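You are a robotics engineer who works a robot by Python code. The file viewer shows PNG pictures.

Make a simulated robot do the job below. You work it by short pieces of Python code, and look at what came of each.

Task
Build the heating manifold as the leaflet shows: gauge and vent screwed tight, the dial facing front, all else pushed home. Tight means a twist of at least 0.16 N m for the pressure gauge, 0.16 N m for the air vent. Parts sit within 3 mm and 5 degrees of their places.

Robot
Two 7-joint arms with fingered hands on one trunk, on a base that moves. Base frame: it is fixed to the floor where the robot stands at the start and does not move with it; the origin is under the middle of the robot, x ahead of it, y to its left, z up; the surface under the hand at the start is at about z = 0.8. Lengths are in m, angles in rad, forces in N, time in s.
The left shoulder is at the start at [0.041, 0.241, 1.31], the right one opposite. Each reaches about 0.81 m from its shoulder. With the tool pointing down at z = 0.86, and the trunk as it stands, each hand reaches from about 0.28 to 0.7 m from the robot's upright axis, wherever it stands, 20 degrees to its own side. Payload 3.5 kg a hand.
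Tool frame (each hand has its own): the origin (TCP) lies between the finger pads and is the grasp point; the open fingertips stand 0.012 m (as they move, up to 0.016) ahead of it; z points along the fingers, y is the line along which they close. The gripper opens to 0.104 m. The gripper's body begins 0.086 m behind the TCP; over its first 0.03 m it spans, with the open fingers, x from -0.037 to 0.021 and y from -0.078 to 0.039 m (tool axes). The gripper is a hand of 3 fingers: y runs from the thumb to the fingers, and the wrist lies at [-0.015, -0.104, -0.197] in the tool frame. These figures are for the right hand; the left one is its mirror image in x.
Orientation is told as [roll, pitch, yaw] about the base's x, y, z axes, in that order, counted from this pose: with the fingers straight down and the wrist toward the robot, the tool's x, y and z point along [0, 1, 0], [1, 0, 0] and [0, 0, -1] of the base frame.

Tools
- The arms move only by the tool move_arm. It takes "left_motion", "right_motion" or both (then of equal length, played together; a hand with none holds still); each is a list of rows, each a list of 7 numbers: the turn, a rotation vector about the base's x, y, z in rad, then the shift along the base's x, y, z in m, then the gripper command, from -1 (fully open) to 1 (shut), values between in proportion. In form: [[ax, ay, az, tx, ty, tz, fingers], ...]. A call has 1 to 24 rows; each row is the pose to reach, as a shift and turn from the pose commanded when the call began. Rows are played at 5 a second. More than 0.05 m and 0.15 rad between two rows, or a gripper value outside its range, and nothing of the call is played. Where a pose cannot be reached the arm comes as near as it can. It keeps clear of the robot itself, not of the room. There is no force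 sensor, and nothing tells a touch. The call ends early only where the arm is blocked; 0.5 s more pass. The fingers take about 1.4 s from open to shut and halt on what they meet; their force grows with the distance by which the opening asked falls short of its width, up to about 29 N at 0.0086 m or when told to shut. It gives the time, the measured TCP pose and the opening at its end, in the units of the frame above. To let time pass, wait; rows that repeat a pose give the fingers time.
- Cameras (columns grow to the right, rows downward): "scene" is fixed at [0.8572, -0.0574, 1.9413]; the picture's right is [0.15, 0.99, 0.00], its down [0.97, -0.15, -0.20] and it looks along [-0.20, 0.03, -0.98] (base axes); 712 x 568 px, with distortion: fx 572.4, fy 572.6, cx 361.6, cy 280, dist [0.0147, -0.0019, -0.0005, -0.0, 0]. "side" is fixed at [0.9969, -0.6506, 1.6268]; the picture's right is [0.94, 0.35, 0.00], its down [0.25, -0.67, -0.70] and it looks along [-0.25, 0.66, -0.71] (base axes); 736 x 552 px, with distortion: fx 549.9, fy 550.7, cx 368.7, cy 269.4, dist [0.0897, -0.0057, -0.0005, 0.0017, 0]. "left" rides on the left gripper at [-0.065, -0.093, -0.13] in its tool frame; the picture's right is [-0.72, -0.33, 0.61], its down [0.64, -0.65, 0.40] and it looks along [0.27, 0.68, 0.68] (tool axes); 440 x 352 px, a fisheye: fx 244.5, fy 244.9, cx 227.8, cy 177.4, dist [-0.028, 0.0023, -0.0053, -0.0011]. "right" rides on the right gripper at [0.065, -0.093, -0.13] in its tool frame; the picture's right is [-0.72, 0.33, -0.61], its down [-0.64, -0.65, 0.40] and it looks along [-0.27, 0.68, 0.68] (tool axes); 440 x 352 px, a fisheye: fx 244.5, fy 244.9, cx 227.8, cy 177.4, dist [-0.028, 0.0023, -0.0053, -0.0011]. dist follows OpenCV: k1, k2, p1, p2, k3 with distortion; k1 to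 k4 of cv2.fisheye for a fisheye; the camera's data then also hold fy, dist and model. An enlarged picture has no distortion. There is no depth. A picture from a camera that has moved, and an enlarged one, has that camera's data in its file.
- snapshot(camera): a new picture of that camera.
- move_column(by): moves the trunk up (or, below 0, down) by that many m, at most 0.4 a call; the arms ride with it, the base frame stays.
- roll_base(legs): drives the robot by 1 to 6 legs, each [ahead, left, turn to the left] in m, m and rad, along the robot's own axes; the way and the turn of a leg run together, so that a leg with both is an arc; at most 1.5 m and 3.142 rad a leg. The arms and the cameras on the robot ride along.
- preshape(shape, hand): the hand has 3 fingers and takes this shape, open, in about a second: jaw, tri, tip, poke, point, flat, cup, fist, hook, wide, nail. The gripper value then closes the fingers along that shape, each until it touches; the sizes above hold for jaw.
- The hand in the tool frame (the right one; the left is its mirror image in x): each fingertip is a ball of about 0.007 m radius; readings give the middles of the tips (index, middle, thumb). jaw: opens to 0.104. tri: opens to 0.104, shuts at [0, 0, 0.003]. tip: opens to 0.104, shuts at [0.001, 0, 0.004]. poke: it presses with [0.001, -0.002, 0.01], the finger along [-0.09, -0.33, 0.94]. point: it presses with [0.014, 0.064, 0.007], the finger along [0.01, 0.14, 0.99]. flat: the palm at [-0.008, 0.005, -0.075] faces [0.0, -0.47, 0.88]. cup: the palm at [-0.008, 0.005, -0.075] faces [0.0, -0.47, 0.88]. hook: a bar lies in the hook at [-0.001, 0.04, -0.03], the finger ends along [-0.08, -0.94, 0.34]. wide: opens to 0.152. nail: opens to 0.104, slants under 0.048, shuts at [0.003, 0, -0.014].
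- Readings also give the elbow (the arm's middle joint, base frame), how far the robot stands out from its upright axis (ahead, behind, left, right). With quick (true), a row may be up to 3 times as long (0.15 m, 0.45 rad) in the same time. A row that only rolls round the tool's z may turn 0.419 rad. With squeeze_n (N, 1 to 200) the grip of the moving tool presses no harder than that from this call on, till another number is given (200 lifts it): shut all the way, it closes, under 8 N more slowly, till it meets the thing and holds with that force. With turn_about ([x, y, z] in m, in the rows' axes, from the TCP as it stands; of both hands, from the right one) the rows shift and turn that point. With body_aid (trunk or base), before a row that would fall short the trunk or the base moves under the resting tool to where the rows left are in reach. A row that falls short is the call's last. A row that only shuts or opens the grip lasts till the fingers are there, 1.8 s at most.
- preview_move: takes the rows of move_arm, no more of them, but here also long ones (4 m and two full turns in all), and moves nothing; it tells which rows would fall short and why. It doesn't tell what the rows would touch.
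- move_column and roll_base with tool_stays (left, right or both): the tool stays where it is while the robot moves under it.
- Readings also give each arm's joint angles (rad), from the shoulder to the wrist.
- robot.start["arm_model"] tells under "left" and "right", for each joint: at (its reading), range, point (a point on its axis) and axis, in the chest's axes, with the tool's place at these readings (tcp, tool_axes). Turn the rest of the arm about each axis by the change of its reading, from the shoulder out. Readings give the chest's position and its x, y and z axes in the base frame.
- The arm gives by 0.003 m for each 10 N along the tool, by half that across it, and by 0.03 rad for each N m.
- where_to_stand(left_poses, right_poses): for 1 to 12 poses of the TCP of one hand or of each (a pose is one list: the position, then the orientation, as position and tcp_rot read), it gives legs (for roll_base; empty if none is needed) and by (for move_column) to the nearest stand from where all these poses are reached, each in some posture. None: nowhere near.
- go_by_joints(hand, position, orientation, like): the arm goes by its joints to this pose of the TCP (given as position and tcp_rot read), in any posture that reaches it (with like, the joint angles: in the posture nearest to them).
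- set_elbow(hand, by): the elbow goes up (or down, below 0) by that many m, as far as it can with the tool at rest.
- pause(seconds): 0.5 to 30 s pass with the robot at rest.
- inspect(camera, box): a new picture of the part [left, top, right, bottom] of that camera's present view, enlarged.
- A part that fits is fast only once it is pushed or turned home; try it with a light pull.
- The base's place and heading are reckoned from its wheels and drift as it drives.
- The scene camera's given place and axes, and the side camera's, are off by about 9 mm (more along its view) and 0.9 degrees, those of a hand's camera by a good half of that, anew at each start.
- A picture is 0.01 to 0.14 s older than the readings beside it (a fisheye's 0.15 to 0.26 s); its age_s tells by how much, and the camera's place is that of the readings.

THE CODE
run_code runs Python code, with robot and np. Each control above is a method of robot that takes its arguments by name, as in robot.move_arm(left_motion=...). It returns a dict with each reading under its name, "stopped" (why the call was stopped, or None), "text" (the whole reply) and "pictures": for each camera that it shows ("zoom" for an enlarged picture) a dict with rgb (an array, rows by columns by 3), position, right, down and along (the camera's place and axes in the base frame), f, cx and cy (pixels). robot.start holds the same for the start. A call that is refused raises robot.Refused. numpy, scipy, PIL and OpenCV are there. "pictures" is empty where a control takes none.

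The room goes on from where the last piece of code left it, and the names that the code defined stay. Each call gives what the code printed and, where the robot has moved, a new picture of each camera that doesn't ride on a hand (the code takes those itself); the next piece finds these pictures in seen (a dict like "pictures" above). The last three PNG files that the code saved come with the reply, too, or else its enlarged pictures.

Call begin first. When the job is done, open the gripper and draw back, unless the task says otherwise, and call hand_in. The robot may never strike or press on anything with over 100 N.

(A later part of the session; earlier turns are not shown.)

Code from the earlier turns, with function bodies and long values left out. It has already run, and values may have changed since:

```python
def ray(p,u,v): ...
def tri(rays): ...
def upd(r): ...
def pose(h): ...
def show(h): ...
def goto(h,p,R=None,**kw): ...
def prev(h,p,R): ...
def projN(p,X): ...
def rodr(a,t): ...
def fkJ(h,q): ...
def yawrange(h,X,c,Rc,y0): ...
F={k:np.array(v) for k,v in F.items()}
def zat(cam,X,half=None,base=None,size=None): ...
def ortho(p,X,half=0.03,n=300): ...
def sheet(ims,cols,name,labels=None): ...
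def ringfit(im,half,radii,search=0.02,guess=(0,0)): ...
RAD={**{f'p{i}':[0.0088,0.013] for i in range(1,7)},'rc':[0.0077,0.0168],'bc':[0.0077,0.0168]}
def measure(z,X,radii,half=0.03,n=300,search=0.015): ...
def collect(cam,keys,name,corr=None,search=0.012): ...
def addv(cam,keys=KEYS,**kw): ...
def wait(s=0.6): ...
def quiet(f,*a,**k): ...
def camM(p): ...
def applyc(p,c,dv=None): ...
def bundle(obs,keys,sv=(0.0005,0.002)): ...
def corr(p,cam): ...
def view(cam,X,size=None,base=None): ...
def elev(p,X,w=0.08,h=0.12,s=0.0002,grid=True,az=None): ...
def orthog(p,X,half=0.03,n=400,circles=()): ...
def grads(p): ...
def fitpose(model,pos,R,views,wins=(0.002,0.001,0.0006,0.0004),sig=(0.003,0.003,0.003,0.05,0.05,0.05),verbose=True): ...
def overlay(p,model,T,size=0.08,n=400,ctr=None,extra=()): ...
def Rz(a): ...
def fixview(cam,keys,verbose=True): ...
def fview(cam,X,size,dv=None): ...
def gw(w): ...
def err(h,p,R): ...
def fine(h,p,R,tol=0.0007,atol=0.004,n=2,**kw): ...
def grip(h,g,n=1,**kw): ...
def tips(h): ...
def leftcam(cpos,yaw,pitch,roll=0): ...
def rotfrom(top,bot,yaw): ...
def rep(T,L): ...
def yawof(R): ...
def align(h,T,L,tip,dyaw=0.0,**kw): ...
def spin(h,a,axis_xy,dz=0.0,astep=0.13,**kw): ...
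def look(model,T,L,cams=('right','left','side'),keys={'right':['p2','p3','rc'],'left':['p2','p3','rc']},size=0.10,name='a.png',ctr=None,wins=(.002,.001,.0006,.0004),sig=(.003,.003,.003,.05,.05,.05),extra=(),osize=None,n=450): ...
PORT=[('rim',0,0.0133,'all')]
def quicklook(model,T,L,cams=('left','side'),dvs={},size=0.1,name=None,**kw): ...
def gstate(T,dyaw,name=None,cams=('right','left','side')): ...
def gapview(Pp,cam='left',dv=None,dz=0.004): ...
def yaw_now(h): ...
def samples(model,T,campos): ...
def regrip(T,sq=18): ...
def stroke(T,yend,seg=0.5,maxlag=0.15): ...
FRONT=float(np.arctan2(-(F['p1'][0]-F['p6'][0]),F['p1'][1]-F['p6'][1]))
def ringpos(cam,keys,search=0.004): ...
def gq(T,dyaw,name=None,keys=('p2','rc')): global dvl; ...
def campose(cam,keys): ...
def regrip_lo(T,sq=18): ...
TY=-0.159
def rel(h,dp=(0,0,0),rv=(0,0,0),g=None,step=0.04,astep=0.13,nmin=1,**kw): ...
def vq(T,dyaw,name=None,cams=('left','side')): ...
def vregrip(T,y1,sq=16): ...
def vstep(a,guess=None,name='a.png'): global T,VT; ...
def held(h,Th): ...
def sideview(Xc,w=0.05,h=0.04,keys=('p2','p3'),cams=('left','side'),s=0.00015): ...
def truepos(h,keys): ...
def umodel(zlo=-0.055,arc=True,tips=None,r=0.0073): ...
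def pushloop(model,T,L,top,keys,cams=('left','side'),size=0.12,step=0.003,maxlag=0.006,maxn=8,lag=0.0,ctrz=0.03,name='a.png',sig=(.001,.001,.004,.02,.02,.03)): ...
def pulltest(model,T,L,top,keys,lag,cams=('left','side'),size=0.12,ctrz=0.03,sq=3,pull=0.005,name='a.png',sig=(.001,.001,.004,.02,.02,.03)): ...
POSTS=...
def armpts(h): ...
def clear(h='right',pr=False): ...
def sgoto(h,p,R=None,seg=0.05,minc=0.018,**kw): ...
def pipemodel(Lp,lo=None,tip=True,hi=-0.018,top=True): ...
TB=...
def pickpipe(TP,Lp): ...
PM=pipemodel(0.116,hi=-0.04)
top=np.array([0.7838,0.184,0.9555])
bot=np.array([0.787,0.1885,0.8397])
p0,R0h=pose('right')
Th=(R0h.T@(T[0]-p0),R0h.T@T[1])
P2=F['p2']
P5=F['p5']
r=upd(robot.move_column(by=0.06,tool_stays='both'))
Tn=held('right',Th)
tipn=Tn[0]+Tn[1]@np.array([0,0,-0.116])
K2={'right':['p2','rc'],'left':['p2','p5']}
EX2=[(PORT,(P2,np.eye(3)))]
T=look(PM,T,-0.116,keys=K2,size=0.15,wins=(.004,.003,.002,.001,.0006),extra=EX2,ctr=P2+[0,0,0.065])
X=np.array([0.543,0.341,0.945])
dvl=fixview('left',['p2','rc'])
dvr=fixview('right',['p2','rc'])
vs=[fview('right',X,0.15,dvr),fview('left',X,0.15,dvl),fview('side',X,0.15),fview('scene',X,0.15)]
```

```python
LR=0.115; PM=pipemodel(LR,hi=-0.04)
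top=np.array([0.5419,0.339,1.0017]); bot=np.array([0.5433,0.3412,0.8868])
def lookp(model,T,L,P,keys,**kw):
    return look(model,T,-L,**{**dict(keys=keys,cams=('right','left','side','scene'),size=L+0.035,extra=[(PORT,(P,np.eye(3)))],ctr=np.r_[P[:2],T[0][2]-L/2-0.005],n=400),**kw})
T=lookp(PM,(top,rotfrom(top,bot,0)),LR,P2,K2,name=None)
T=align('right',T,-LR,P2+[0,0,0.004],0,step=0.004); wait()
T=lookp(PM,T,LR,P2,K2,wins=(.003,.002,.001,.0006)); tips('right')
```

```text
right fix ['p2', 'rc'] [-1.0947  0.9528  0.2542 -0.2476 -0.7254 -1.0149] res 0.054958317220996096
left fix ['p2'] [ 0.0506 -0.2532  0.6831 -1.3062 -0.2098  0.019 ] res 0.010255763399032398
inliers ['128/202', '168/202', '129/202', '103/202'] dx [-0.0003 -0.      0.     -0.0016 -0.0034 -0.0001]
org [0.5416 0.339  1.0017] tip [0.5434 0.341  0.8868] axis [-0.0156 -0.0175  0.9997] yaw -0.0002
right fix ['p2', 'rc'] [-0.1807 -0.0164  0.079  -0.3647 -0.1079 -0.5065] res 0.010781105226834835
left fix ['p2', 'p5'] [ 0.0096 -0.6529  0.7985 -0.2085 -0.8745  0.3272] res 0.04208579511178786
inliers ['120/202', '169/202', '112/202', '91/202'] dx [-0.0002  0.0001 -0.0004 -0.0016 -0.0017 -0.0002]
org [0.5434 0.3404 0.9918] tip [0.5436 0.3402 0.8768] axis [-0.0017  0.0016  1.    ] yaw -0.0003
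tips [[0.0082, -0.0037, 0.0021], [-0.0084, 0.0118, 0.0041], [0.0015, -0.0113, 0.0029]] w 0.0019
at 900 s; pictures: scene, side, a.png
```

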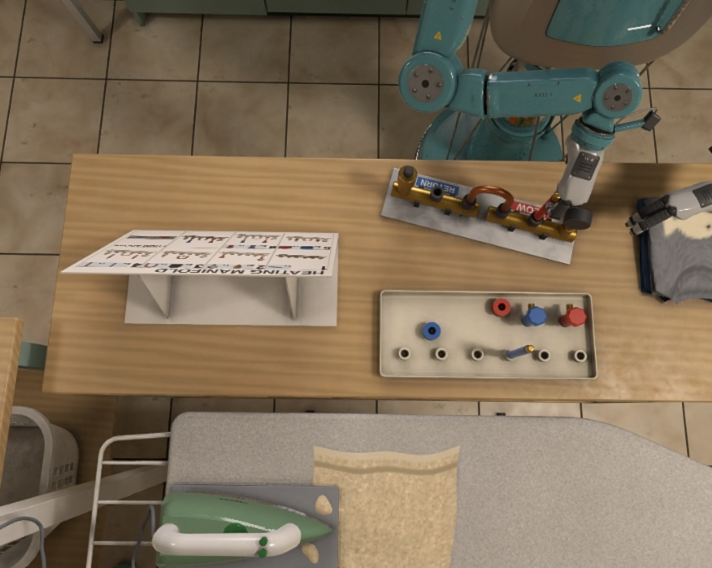

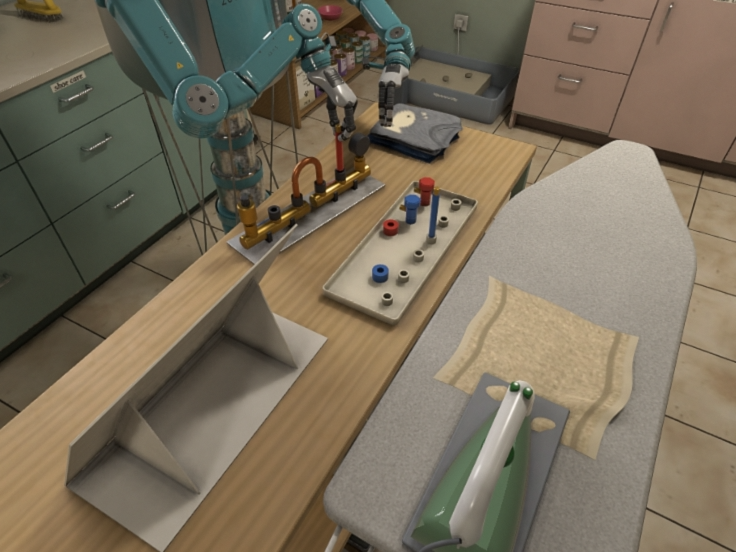

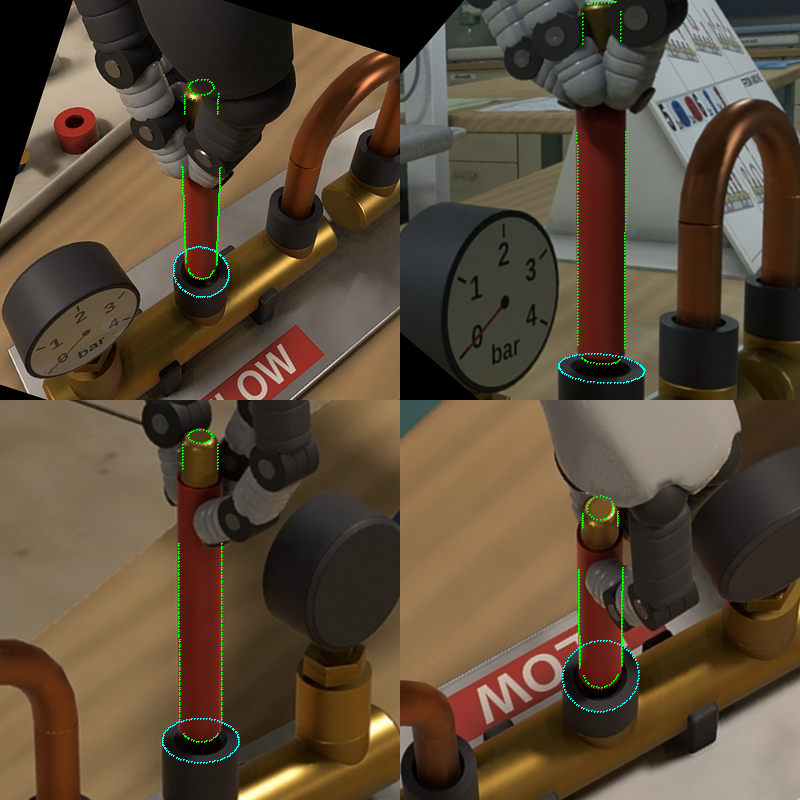

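```python
rel('right',[0,0,-0.015],step=0.002); wait(0.5)
PMi=pipemodel(LR,lo=-0.085,tip=False,hi=-0.04)
K2={'right':['rc'],'left':['rc','p5']}
T=lookp(PMi,(T[0]+[0,0,-0.015],T[1]),LR,P2,K2,cams=('left','side','scene'),wins=(.003,.002,.001,.0006),name=None)
T,lag=pushloop(PMi,T,-LR,P2,K2,cams=('left','side','scene'),size=0.13,ctrz=0.05,maxlag=0.0045); tips('right')
```

```text
left fix ['rc', 'p5'] [ 0.1697 -0.729   0.3104 -1.0074 -1.1503 -0.0834] res 0.028276837897664647
inliers ['100/132', '72/132', '53/132'] dx [ 0.0004  0.0012 -0.0005 -0.0139  0.0011  0.0002]
org [0.5438 0.3415 0.9763] tip [0.5439 0.3397 0.8613] axis [-0.0006  0.0154  0.9999] yaw -0.0001
depth 0.0148 lag 0.0001 org [0.5437 0.3409 0.9734] axis [-0.0044  0.0143  0.9999] yaw -0.000 tcp [0.5456, 0.3457, 0.9515] w 0.0019
depth 0.0177 lag 0.0002 org [0.5439 0.341  0.9705] axis [-0.0009  0.0099  1.    ] yaw -0.000 tcp [0.5455, 0.3455, 0.948] w 0.0019
depth 0.0202 lag 0.0007 org [0.5437 0.3409 0.968 ] axis [0.0003 0.0043 1.    ] yaw -0.000 tcp [0.546, 0.3446, 0.945] w 0.0029
depth 0.0220 lag 0.0019 org [0.5438 0.341  0.9662] axis [-0.0014  0.0095  1.    ] yaw -0.000 tcp [0.5475, 0.3438, 0.943] w 0.0032
depth 0.0221 lag 0.0048 org [0.5435 0.3411 0.9661] axis [-0.0042  0.0137  0.9999] yaw -0.000 tcp [0.5454, 0.3451, 0.9422] w 0.0036
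tips [[0.0065, -0.0038, 0.0018], [-0.0073, 0.011, 0.003], [0.0001, -0.0109, 0.0023]] w 0.0036
at 909 s; pictures: scene, side, a.png
```

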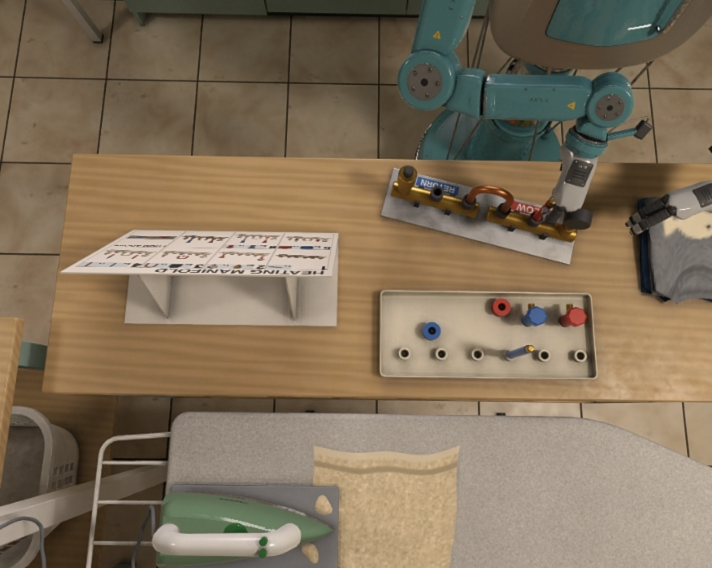

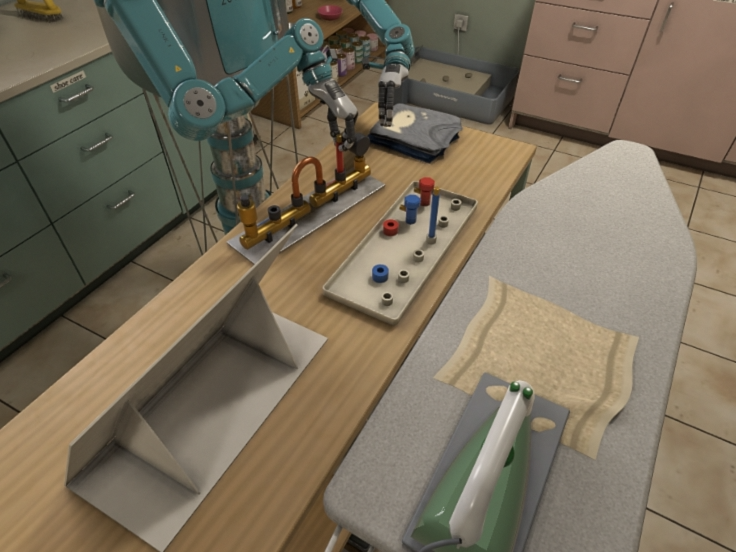

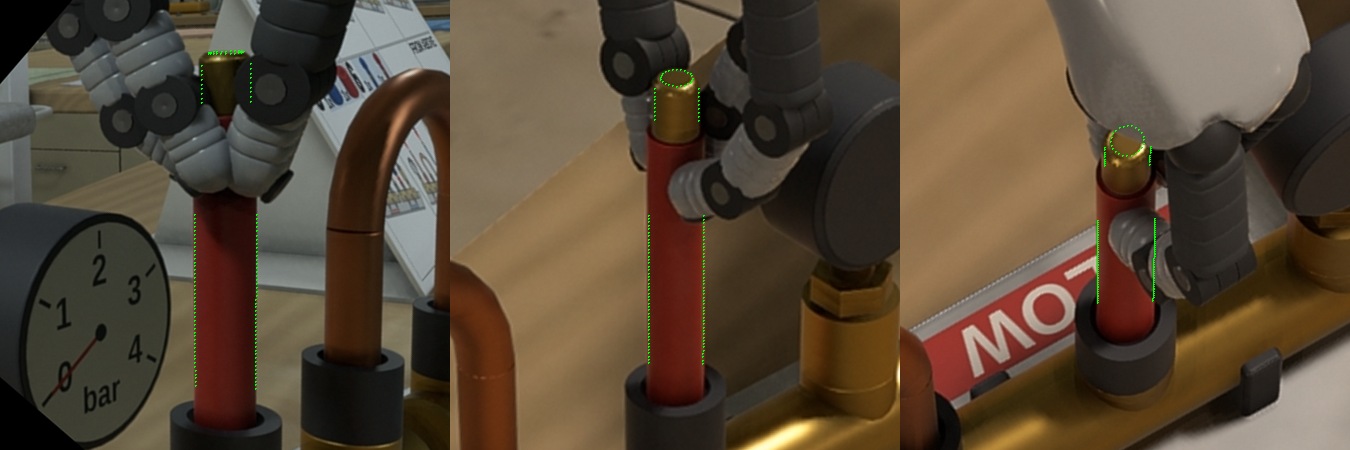

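```python
T=pulltest(PMi,T,-LR,P2,K2,lag,cams=('left','side','scene'),size=0.13,ctrz=0.05,pull=0.005,sq=3); tips('right')
grip('right',gw(0.034),squeeze_n=12); wait(0.5); tips('right')
rel('right',[0,0,0.05],step=0.012); wait()
TRfin=lookp(pipemodel(LR,lo=-0.085,tip=False),T,LR,P2,K2,name='b.png'); POSTS['red']=(P2[0],P2[1],0.967,0.008)
```

```text
depth 0.0221 org [0.5434 0.341  0.9661] axis [-0.0028  0.0094  1.    ] yaw -0.000 tcp [0.5471, 0.3455, 0.9422] w 0.0004
depth 0.0221 org [0.5436 0.3406 0.9661] axis [-0.001   0.0069  1.    ] yaw -0.000 tcp [0.5466, 0.3457, 0.9463] w 0.0002
tips [[0.0078, -0.0018, 0.0035], [-0.0085, 0.0121, 0.0051], [0.0013, -0.0124, 0.0032]] w 0.0002
tips [[0.0086, 0.0244, 0.0043], [-0.0081, 0.0238, 0.004], [0.0001, -0.0265, 0.0028]] w 0.0346
right fix ['rc'] [ 0.0118 -0.6616  0.4511 -1.6825 -0.5824 -0.8101] res 0.015496330507566453
left fix ['rc', 'p5'] [ 0.0933 -0.6695  0.3303 -0.9965 -1.1645 -0.3   ] res 0.027168635105661695
inliers ['125/176', '156/176', '100/176', '75/176'] dx [-0.0001 -0.0001  0.0001  0.0044 -0.0014  0.0001]
org [0.5435 0.3405 0.9662] tip [0.5438 0.3402 0.8512] axis [-0.0024  0.0025  1.    ] yaw -0.0002
at 917 s; pictures: scene, side, a.png, b.png
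```

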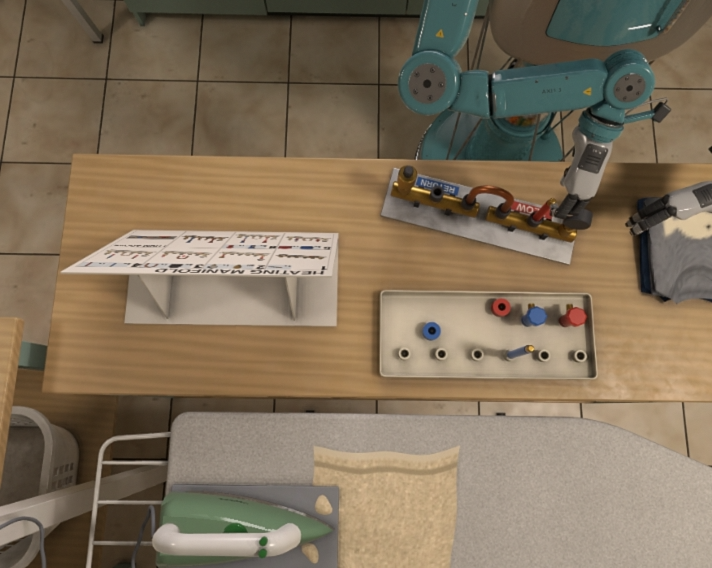

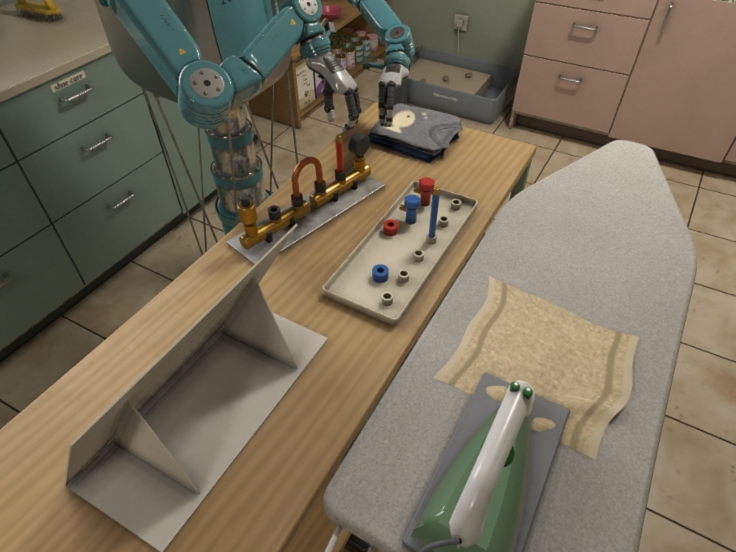

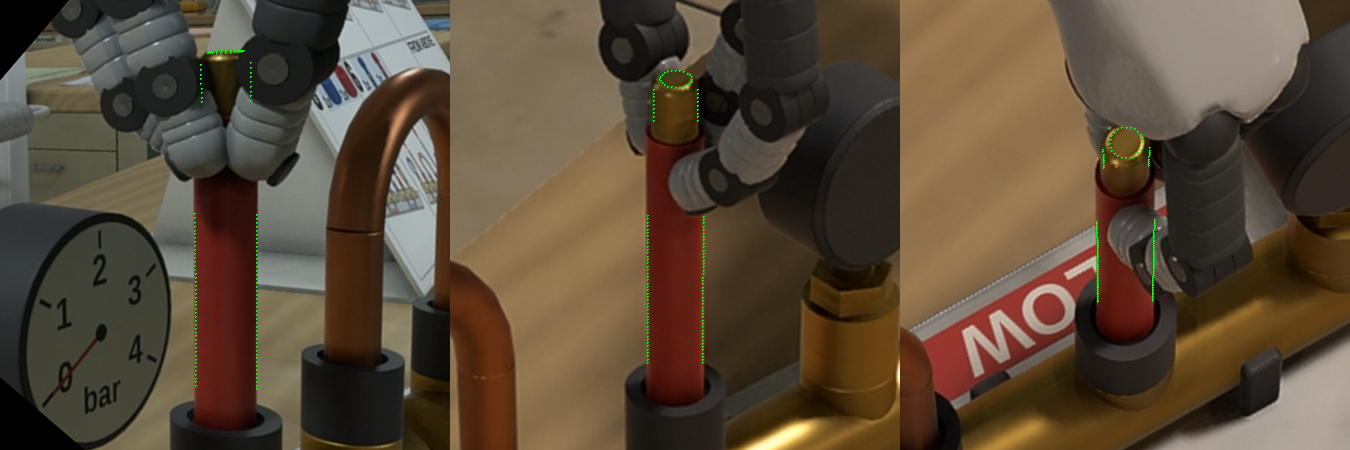

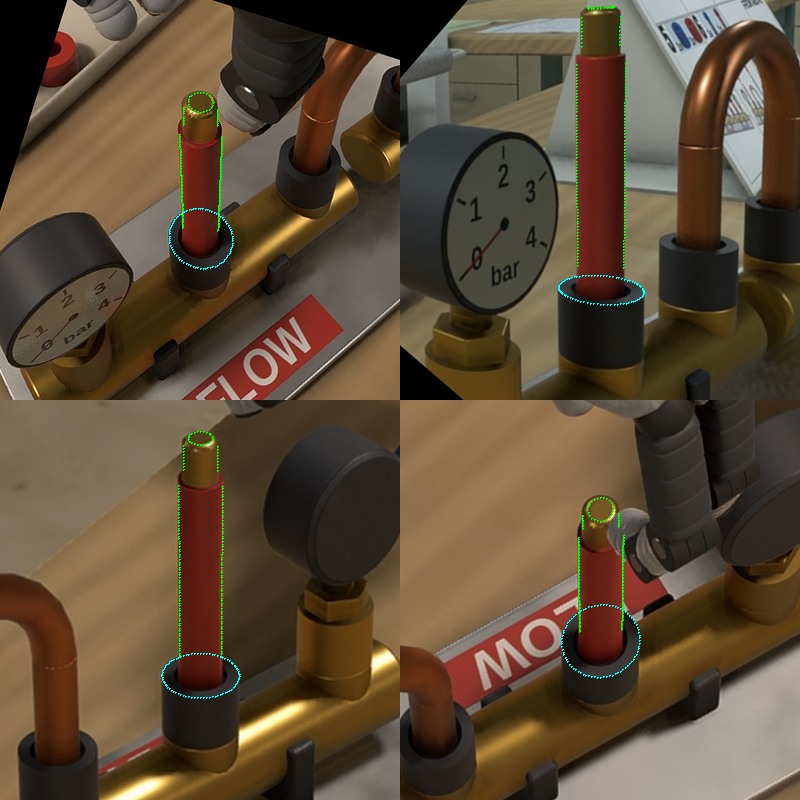

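```python
rel('right',[0,0,0.01])
sgoto('right',[0.68,0.27,1.005],[0,0,TY])
r=upd(robot.move_column(by=-0.07,tool_stays='both')); print(r['stopped'],r['chest position']); clear('right',True)
LB=0.145; X=TB[0]; g=np.r_[X[:2],X[2]-0.024]
print(prev('right',g,[0,0,TY]).split('\n')[0])
sgoto('right',[*X[:2],0.995],[0,0,TY],g=gw(0.034)); wait(0.5)
goto('right',g+[0,0,0.004],[0,0,TY],step=0.012); wait(); show('right'); clear('right',True)
pt,Rt=truepos('right',['rc','s_r','s_v']); print('true',pt,'d',g-pt)
rel('right',g-pt); wait()
pt,Rt=truepos('right',['rc','s_r','s_v']); print('true',pt,'d',g-pt)
grip('right',gw(0.02)); tips('right')
Xv=g
sheet([overlay(v,pipemodel(LB,-0.05,False),TB,size=0.07,n=450,ctr=Xv) for v in [fview('right',Xv,0.08,fixview('right',['rc','s_r','s_v'])),fview('side',Xv,0.08),fview('scene',Xv,0.08)]],3,'a.png')
```

```text
min clearance 0.111
None [0.1923, 0.4672, 1.2449]
clearance 0.138 hand-red elbow [0.4051 0.0566 1.1439] wrist [0.573  0.2723 1.2042]
every row is in reach
min clearance 0.144
right t 927.2 pos [0.7963, 0.2538, 0.9306] rot [-0.002, 0.001, -0.154] w 0.0346 j [1.271, 0.269, -1.194, 1.066, 0.656, -1.127, 0.812] stop None
clearance 0.126 fore-U elbow [0.4419 0.1297 1.134 ] wrist [0.6916 0.256  1.1298]
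right fix ['rc', 's_r', 's_v'] [ 0.1966 -0.3847  0.0968 -0.9345  0.2959  0.0829] res 0.09851510760647243
true [0.7965 0.2533 0.9307] d [ 0.0005 -0.0008 -0.0041]
right fix ['rc', 's_r', 's_v'] [-0.6246 -0.2025  0.205  -0.6918  1.3133 -0.2797] res 0.08459852791211163
true [0.7969 0.2529 0.9267] d [ 0.0001 -0.0004 -0.0001]
tips [[0.0078, 0.0155, 0.0035], [-0.0085, 0.0142, 0.0027], [0.0001, -0.0142, 0.0023]] w 0.021
right fix ['rc', 's_r', 's_v'] [-0.624  -0.1383  0.2595 -0.9559  1.0632 -0.6384] res 0.06733995038620132
at 930 s; pictures: scene, side, a.png
```

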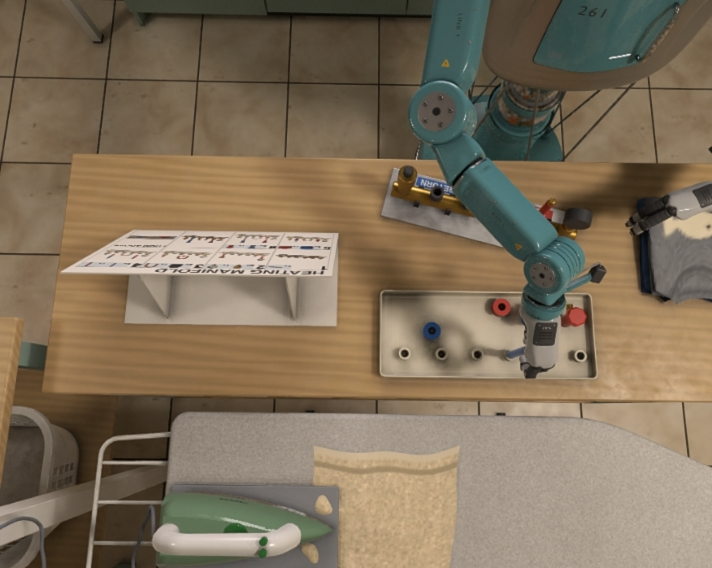

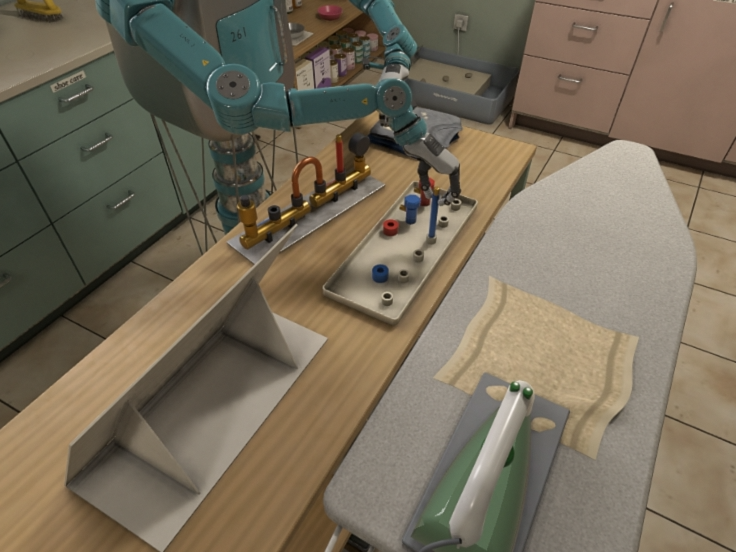

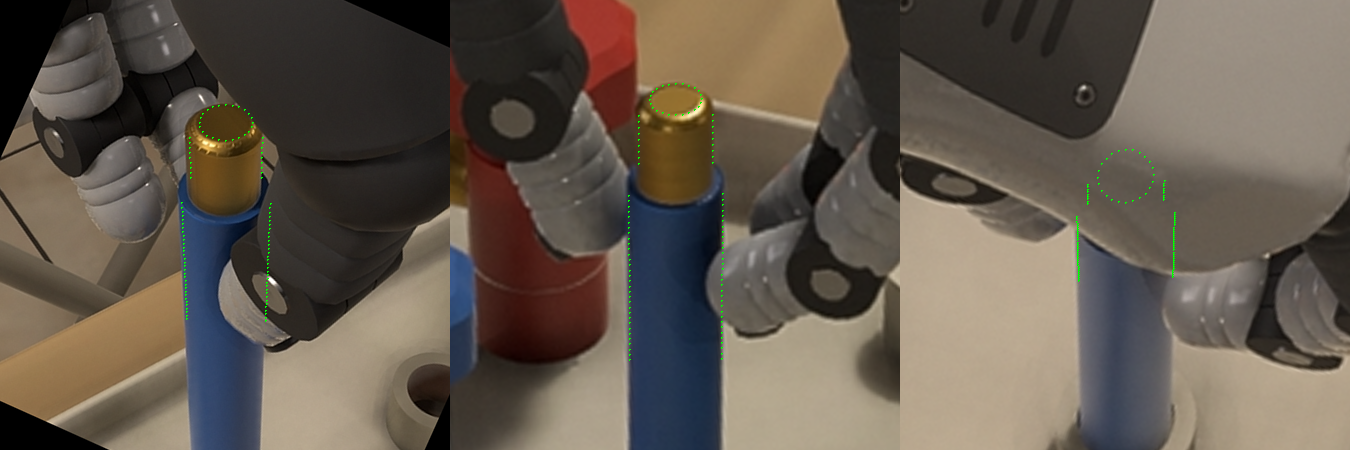

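```python
grip('right',gw(0.015),2,squeeze_n=12); tips('right')
grip('right',gw(0.009),3,squeeze_n=12); tips('right')
rel('right',[0,0,0.035],step=0.007); wait(); show('right'); tips('right')
PB=pipemodel(LB,hi=-0.04)
T=look(PB,(X+[0,0,0.035],np.eye(3)),-LB,cams=('right','side','scene'),keys={'right':['rc','s_r','s_v']},size=LB+0.03,wins=(.004,.003,.002,.001,.0006))
p0,R0h=pose('right'); Th=(R0h.T@(T[0]-p0),R0h.T@T[1])
```

```text
tips [[0.0078, 0.0155, 0.0035], [-0.0084, 0.0137, 0.0043], [0.0006, -0.0152, 0.0025]] w 0.0163
tips [[0.0071, 0.0116, 0.0031], [-0.0091, 0.0109, 0.0035], [0.001, -0.0105, 0.0017]] w 0.0141
right t 934.4 pos [0.7966, 0.2542, 0.9614] rot [-0.002, 0.001, -0.154] w 0.0141 j [1.309, 0.279, -1.168, 1.1, 0.679, -1.19, 0.794] stop None
tips [[0.0071, 0.0116, 0.0031], [-0.0091, 0.0109, 0.0035], [-0.0001, -0.011, 0.0023]] w 0.0141
right fix ['rc', 's_r', 's_v'] [ 0.1903 -0.6865 -0.4498 -0.3847  0.7634 -0.0927] res 0.11869711038748851
inliers ['197/260', '202/260', '167/260'] dx [ 0.0024 -0.0004  0.0006 -0.001   0.0232  0.0001]
org [0.7994 0.252  0.9863] tip [0.7961 0.2519 0.8413] axis [0.0232 0.001  0.9997] yaw 0.0
at 934 s; pictures: scene, side, a.png
```

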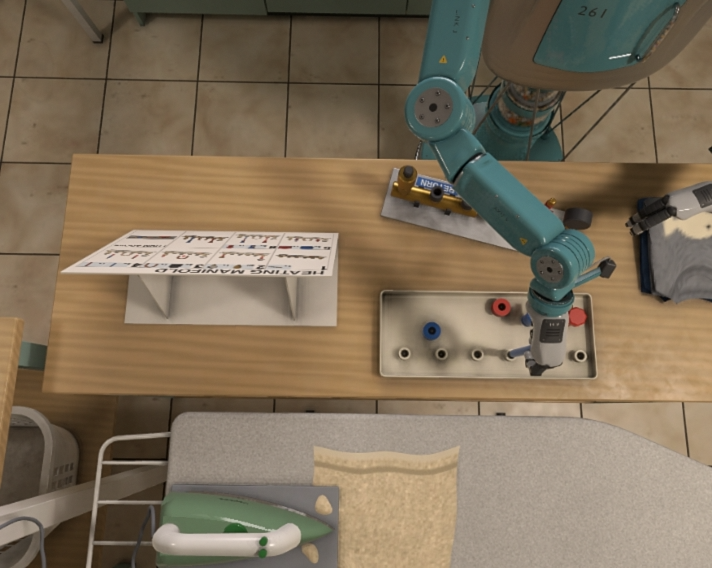

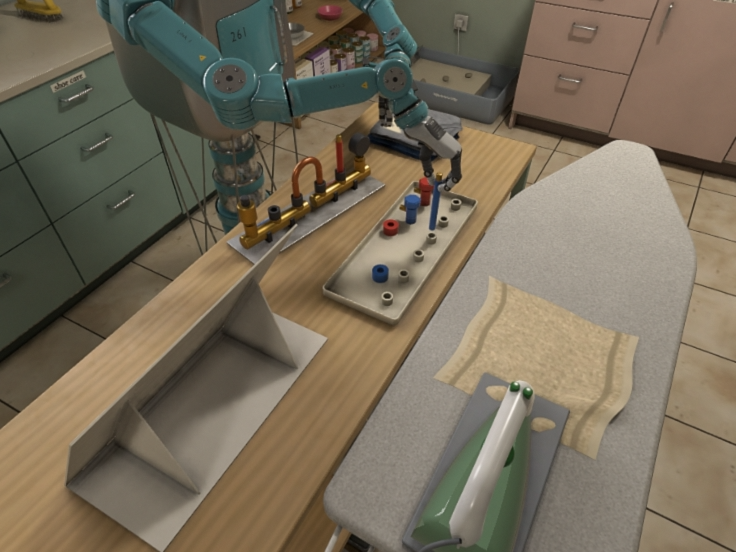

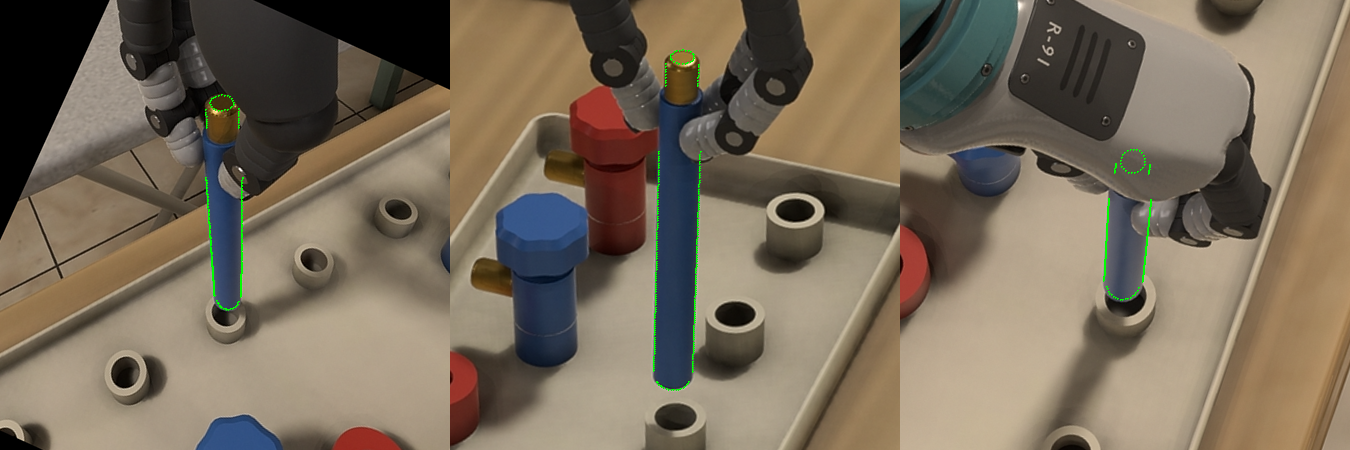

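```python
rel('right',[0,0,0.052],step=0.012)
sgoto('right',[0.64,0.15,1.013],[0,0,-0.3],step=0.018)
r=upd(robot.move_column(by=0.12,tool_stays='both')); print(r['stopped'],r['chest position']); show('left')
sgoto('right',[0.545,0.122,1.013],[0,0,FRONT],step=0.018); tips('right')
print(prev('right',[*P5[:2],1.01],[0,0,FRONT]).split('\n')[0])
T=align('right',held('right',Th),-LB,P5+[0,0,0.014],0,step=0.012); wait(); show('right'); tips('right')
K5={'right':['p5','rc','bc'],'left':['p5','rc']}
T=lookp(PB,T,LB,P5,K5,wins=(.004,.003,.002,.001,.0006),name=None)
T=align('right',T,-LB,P5+[0,0,0.004],0,step=0.004); wait()
T=lookp(PB,T,LB,P5,K5,wins=(.003,.002,.001,.0006)); print(P5)
```

```text
min clearance 0.148
None [0.1685, 0.4716, 1.3584]
left t 942.4 pos [0.5985, 0.5006, 0.9236] rot [0.002, -0.6, -1.33] w 0.0047 j [0.356, 0.625, -0.771, 1.445, 2.066, -0.616, -1.569] stop None
min clearance 0.142
tips [[0.0083, 0.0104, 0.003], [-0.0091, 0.0109, 0.0035], [-0.0009, -0.0113, 0.0017]] w 0.0123
every row is in reach
right t 947.0 pos [0.4641, 0.1578, 1.0091] rot [0.001, -0.027, -0.41] w 0.0111 j [0.658, 1.134, -1.234, 2.407, 0.246, -1.454, 1.555] stop None
tips [[0.0085, 0.0099, 0.0028], [-0.0089, 0.0115, 0.0034], [0.0, -0.0118, 0.0017]] w 0.0111
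right fix ['p5', 'rc', 'bc'] [-0.8352  0.5754  0.4524  0.8717 -0.368  -0.7106] res 0.022353371669672394
left fix ['rc'] [ 0.0024 -0.2259  0.5476 -1.4029 -0.6436 -0.2595] res 0.009384818241259434
inliers ['197/260', '178/260', '196/260', '26/260'] dx [ 0.0005 -0.0001 -0.0001  0.0132  0.0089  0.    ]
org [0.4655 0.1562 1.0322] tip [0.4642 0.1582 0.8872] axis [ 0.0089 -0.0132  0.9999] yaw -0.2538
right fix ['p5', 'rc', 'bc'] [-0.3668 -0.5432 -0.3156 -0.1625  0.3183 -0.9184] res 0.04711141709260759
left fix ['rc'] [ 0.0025 -0.2039  0.4947 -1.2674 -0.5818 -0.2334] res 0.008472797421444175
inliers ['179/260', '162/260', '207/260', '34/260'] dx [-0.0011 -0.0002 -0.0009  0.0274 -0.0133 -0.0001]
org [0.464  0.1562 1.0213] tip [0.4659 0.1602 0.8764] axis [-0.0133 -0.0274  0.9995] yaw -0.2541
[0.4651 0.1564 0.8732]
at 949 s; pictures: scene, side, a.png
```

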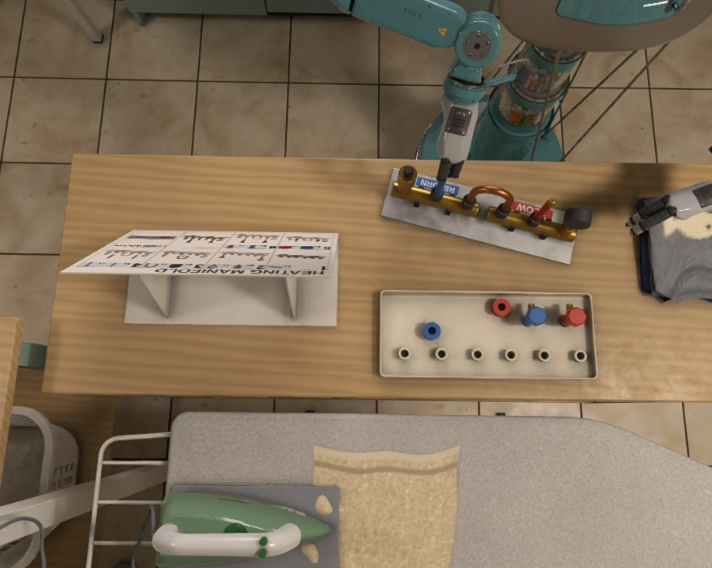

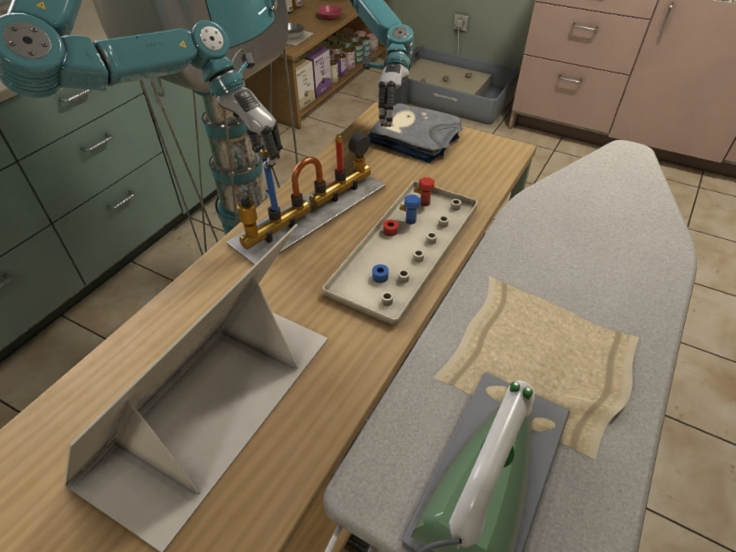

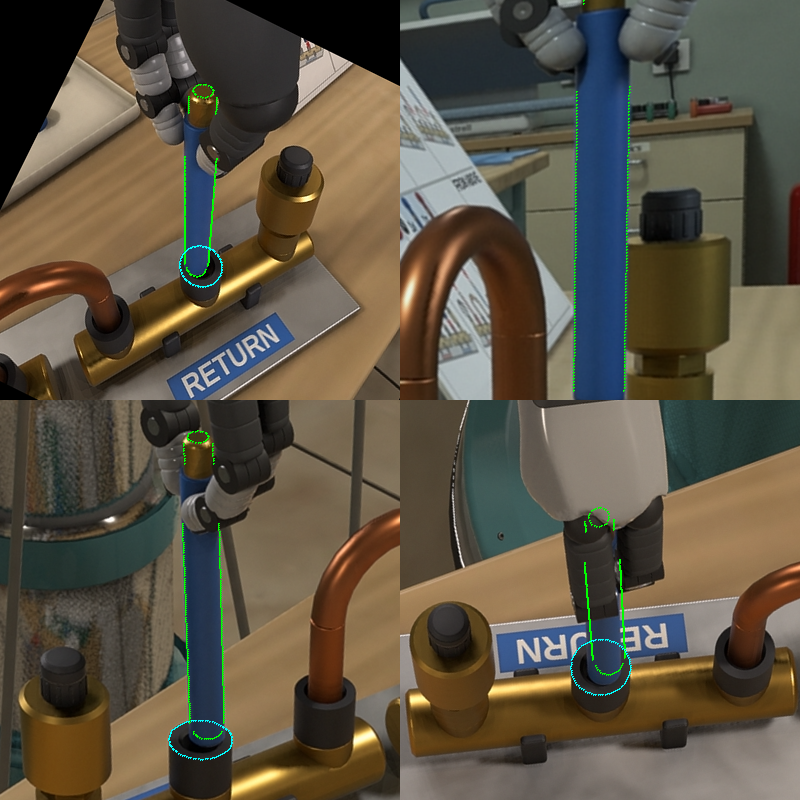

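```python
X=P5+[0,0,0.003]; dvr=fixview('right',['p5','rc','bc']); dvl=fixview('left',['rc'])
vs=[fview('right',X,0.05,dvr),fview('left',X,0.05,dvl),fview('side',X,0.05),fview('scene',X,0.05)]
for v in vs: d=X-v['position']; print(v['position'],'az',np.arctan2(d[1],d[0]),'el',np.arctan2(-d[2],np.hypot(d[0],d[1])))
sheet([elev(v,X,w=0.035,h=0.045,s=0.0001) for v in vs],4,'a.png'); show('right'); tips('right')
```

```text
right fix ['p5', 'rc', 'bc'] [-0.3572 -0.5418 -0.3094 -0.1672  0.3441 -0.9147] res 0.04543391450564192
left fix ['rc'] [ 0.0027 -0.2042  0.4956 -1.2698 -0.5831 -0.2334] res 0.008486766626101653
[0.3945 0.2606 1.1302] az -0.9755241411214953 el 1.110772725610742
[0.4987 0.6312 0.984 ] az -1.6416085403888072 el 0.22265665729477932
[ 0.9914 -0.6481  1.6268] az 2.1502232892963185 el 0.662844264235318
[ 0.8524 -0.0601  1.9375] az 2.631793373810064 el 1.1747822808317303
right t 948.7 pos [0.4637, 0.1588, 0.9974] rot [-0.007, -0.036, -0.411] w 0.0102 j [0.634, 1.121, -1.25, 2.384, 0.197, -1.443, 1.564] stop None
tips [[0.0078, 0.0114, 0.0027], [-0.0084, 0.0118, 0.0038], [-0.0001, -0.012, 0.0027]] w 0.0102
at 949 s; pictures: a.png
```

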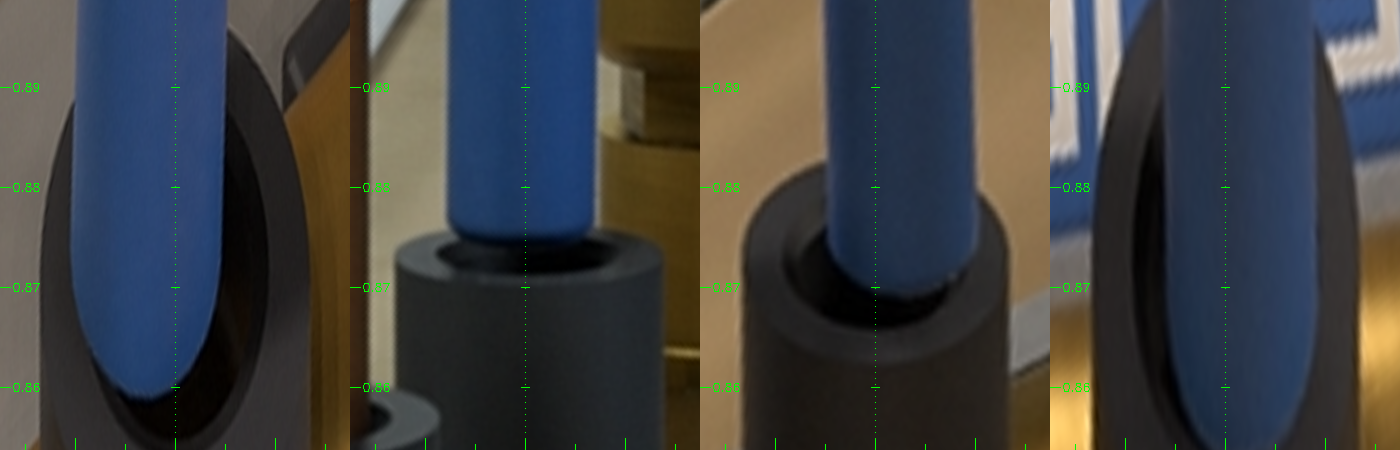

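```python
wait(1.0); tips('right')
dvr=fixview('right',['p5','rc','bc']); dvl=fixview('left',['rc'])
vs=[fview('right',X,0.05,dvr),fview('left',X,0.05,dvl),fview('side',X,0.05),fview('scene',X,0.05)]
sheet([elev(v,X,w=0.035,h=0.045,s=0.0001) for v in vs],4,'a.png'); show('right')
```

```text
tips [[0.0078, 0.0114, 0.0027], [-0.0084, 0.0118, 0.0038], [-0.0001, -0.012, 0.0027]] w 0.0103
right fix ['p5', 'rc', 'bc'] [-0.4158 -0.592  -0.2642 -0.2313  0.3063 -0.8617] res 0.04738881505478276
left fix ['rc'] [ 0.0026 -0.2078  0.5042 -1.2919 -0.5931 -0.2378] res 0.008636444821439751
right t 949.7 pos [0.4637, 0.1587, 0.9974] rot [-0.007, -0.036, -0.411] w 0.0103 j [0.634, 1.121, -1.25, 2.384, 0.197, -1.443, 1.564] stop None
at 950 s; pictures: scene, side, a.png
```

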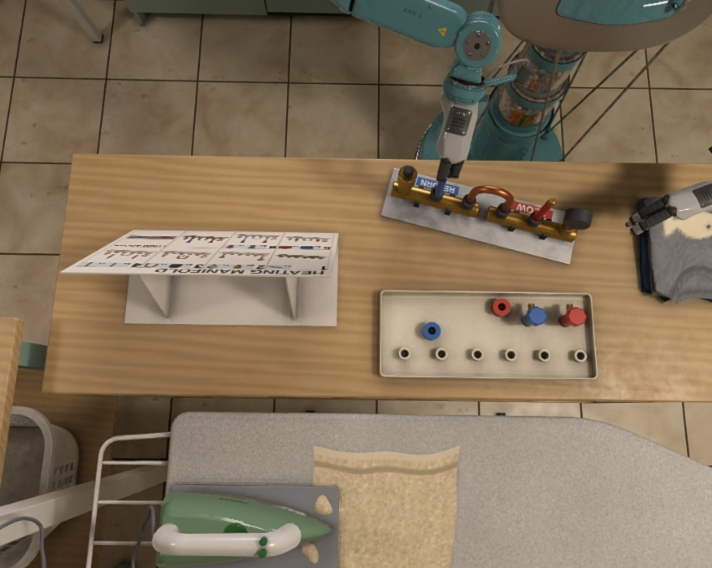

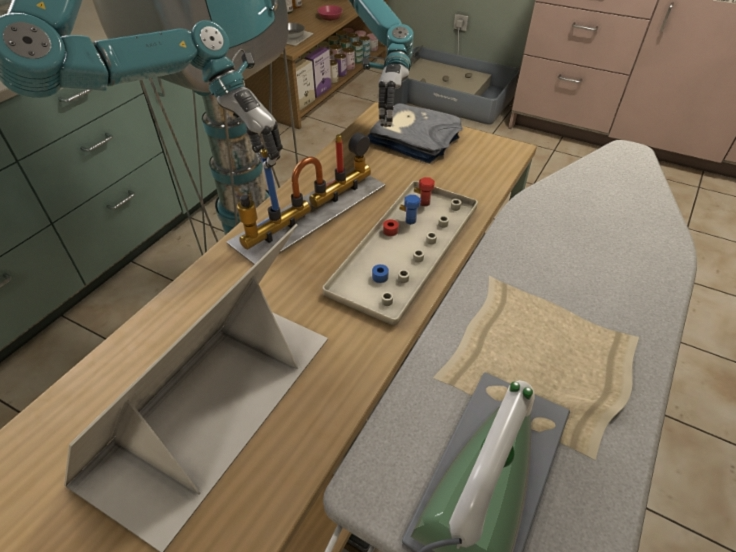

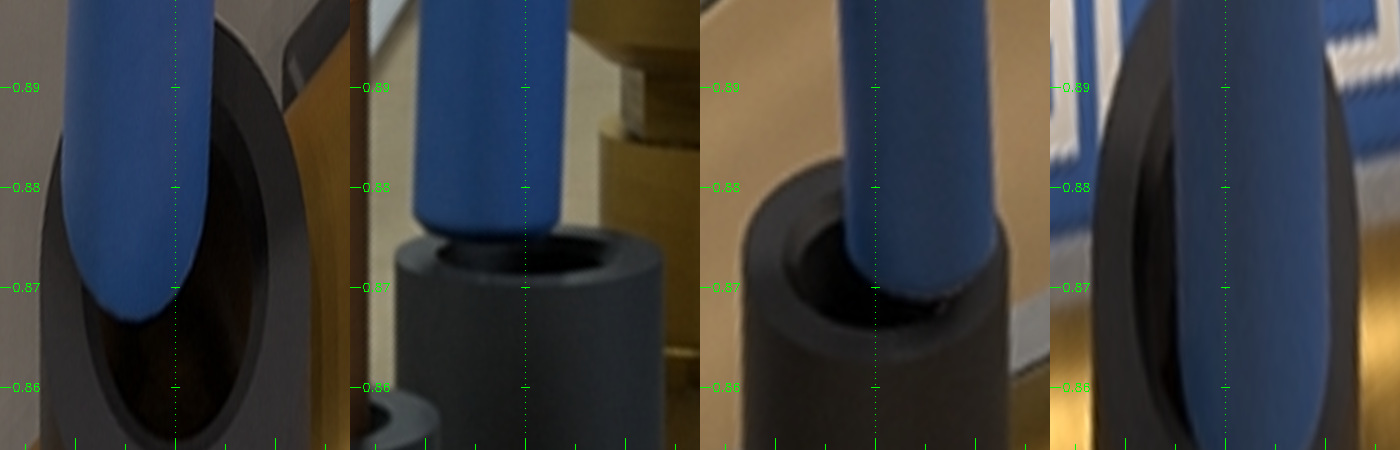

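```python
grip('right',gw(0.0035),3,squeeze_n=12); tips('right')
ims=[]
for i in range(2):
    wait(0.7); tips('right')
    vs=[fview('right',X,0.05,dvr),fview('left',X,0.05,dvl),fview('side',X,0.05),fview('scene',X,0.05)]
    ims+=[elev(v,X,w=0.035,h=0.04,s=0.0001) for v in vs]
sheet(ims,4,'a.png')
```

```text
tips [[0.008, 0.0097, 0.0034], [-0.009, 0.0123, 0.0042], [0.0, -0.0107, 0.0012]] w 0.0097
tips [[0.008, 0.0097, 0.0034], [-0.009, 0.0123, 0.0042], [0.0, -0.0107, 0.0012]] w 0.0096
tips [[0.008, 0.0097, 0.0034], [-0.009, 0.0123, 0.0042], [0.0, -0.0107, 0.0012]] w 0.0096
at 952 s; pictures: scene, side, a.png
```

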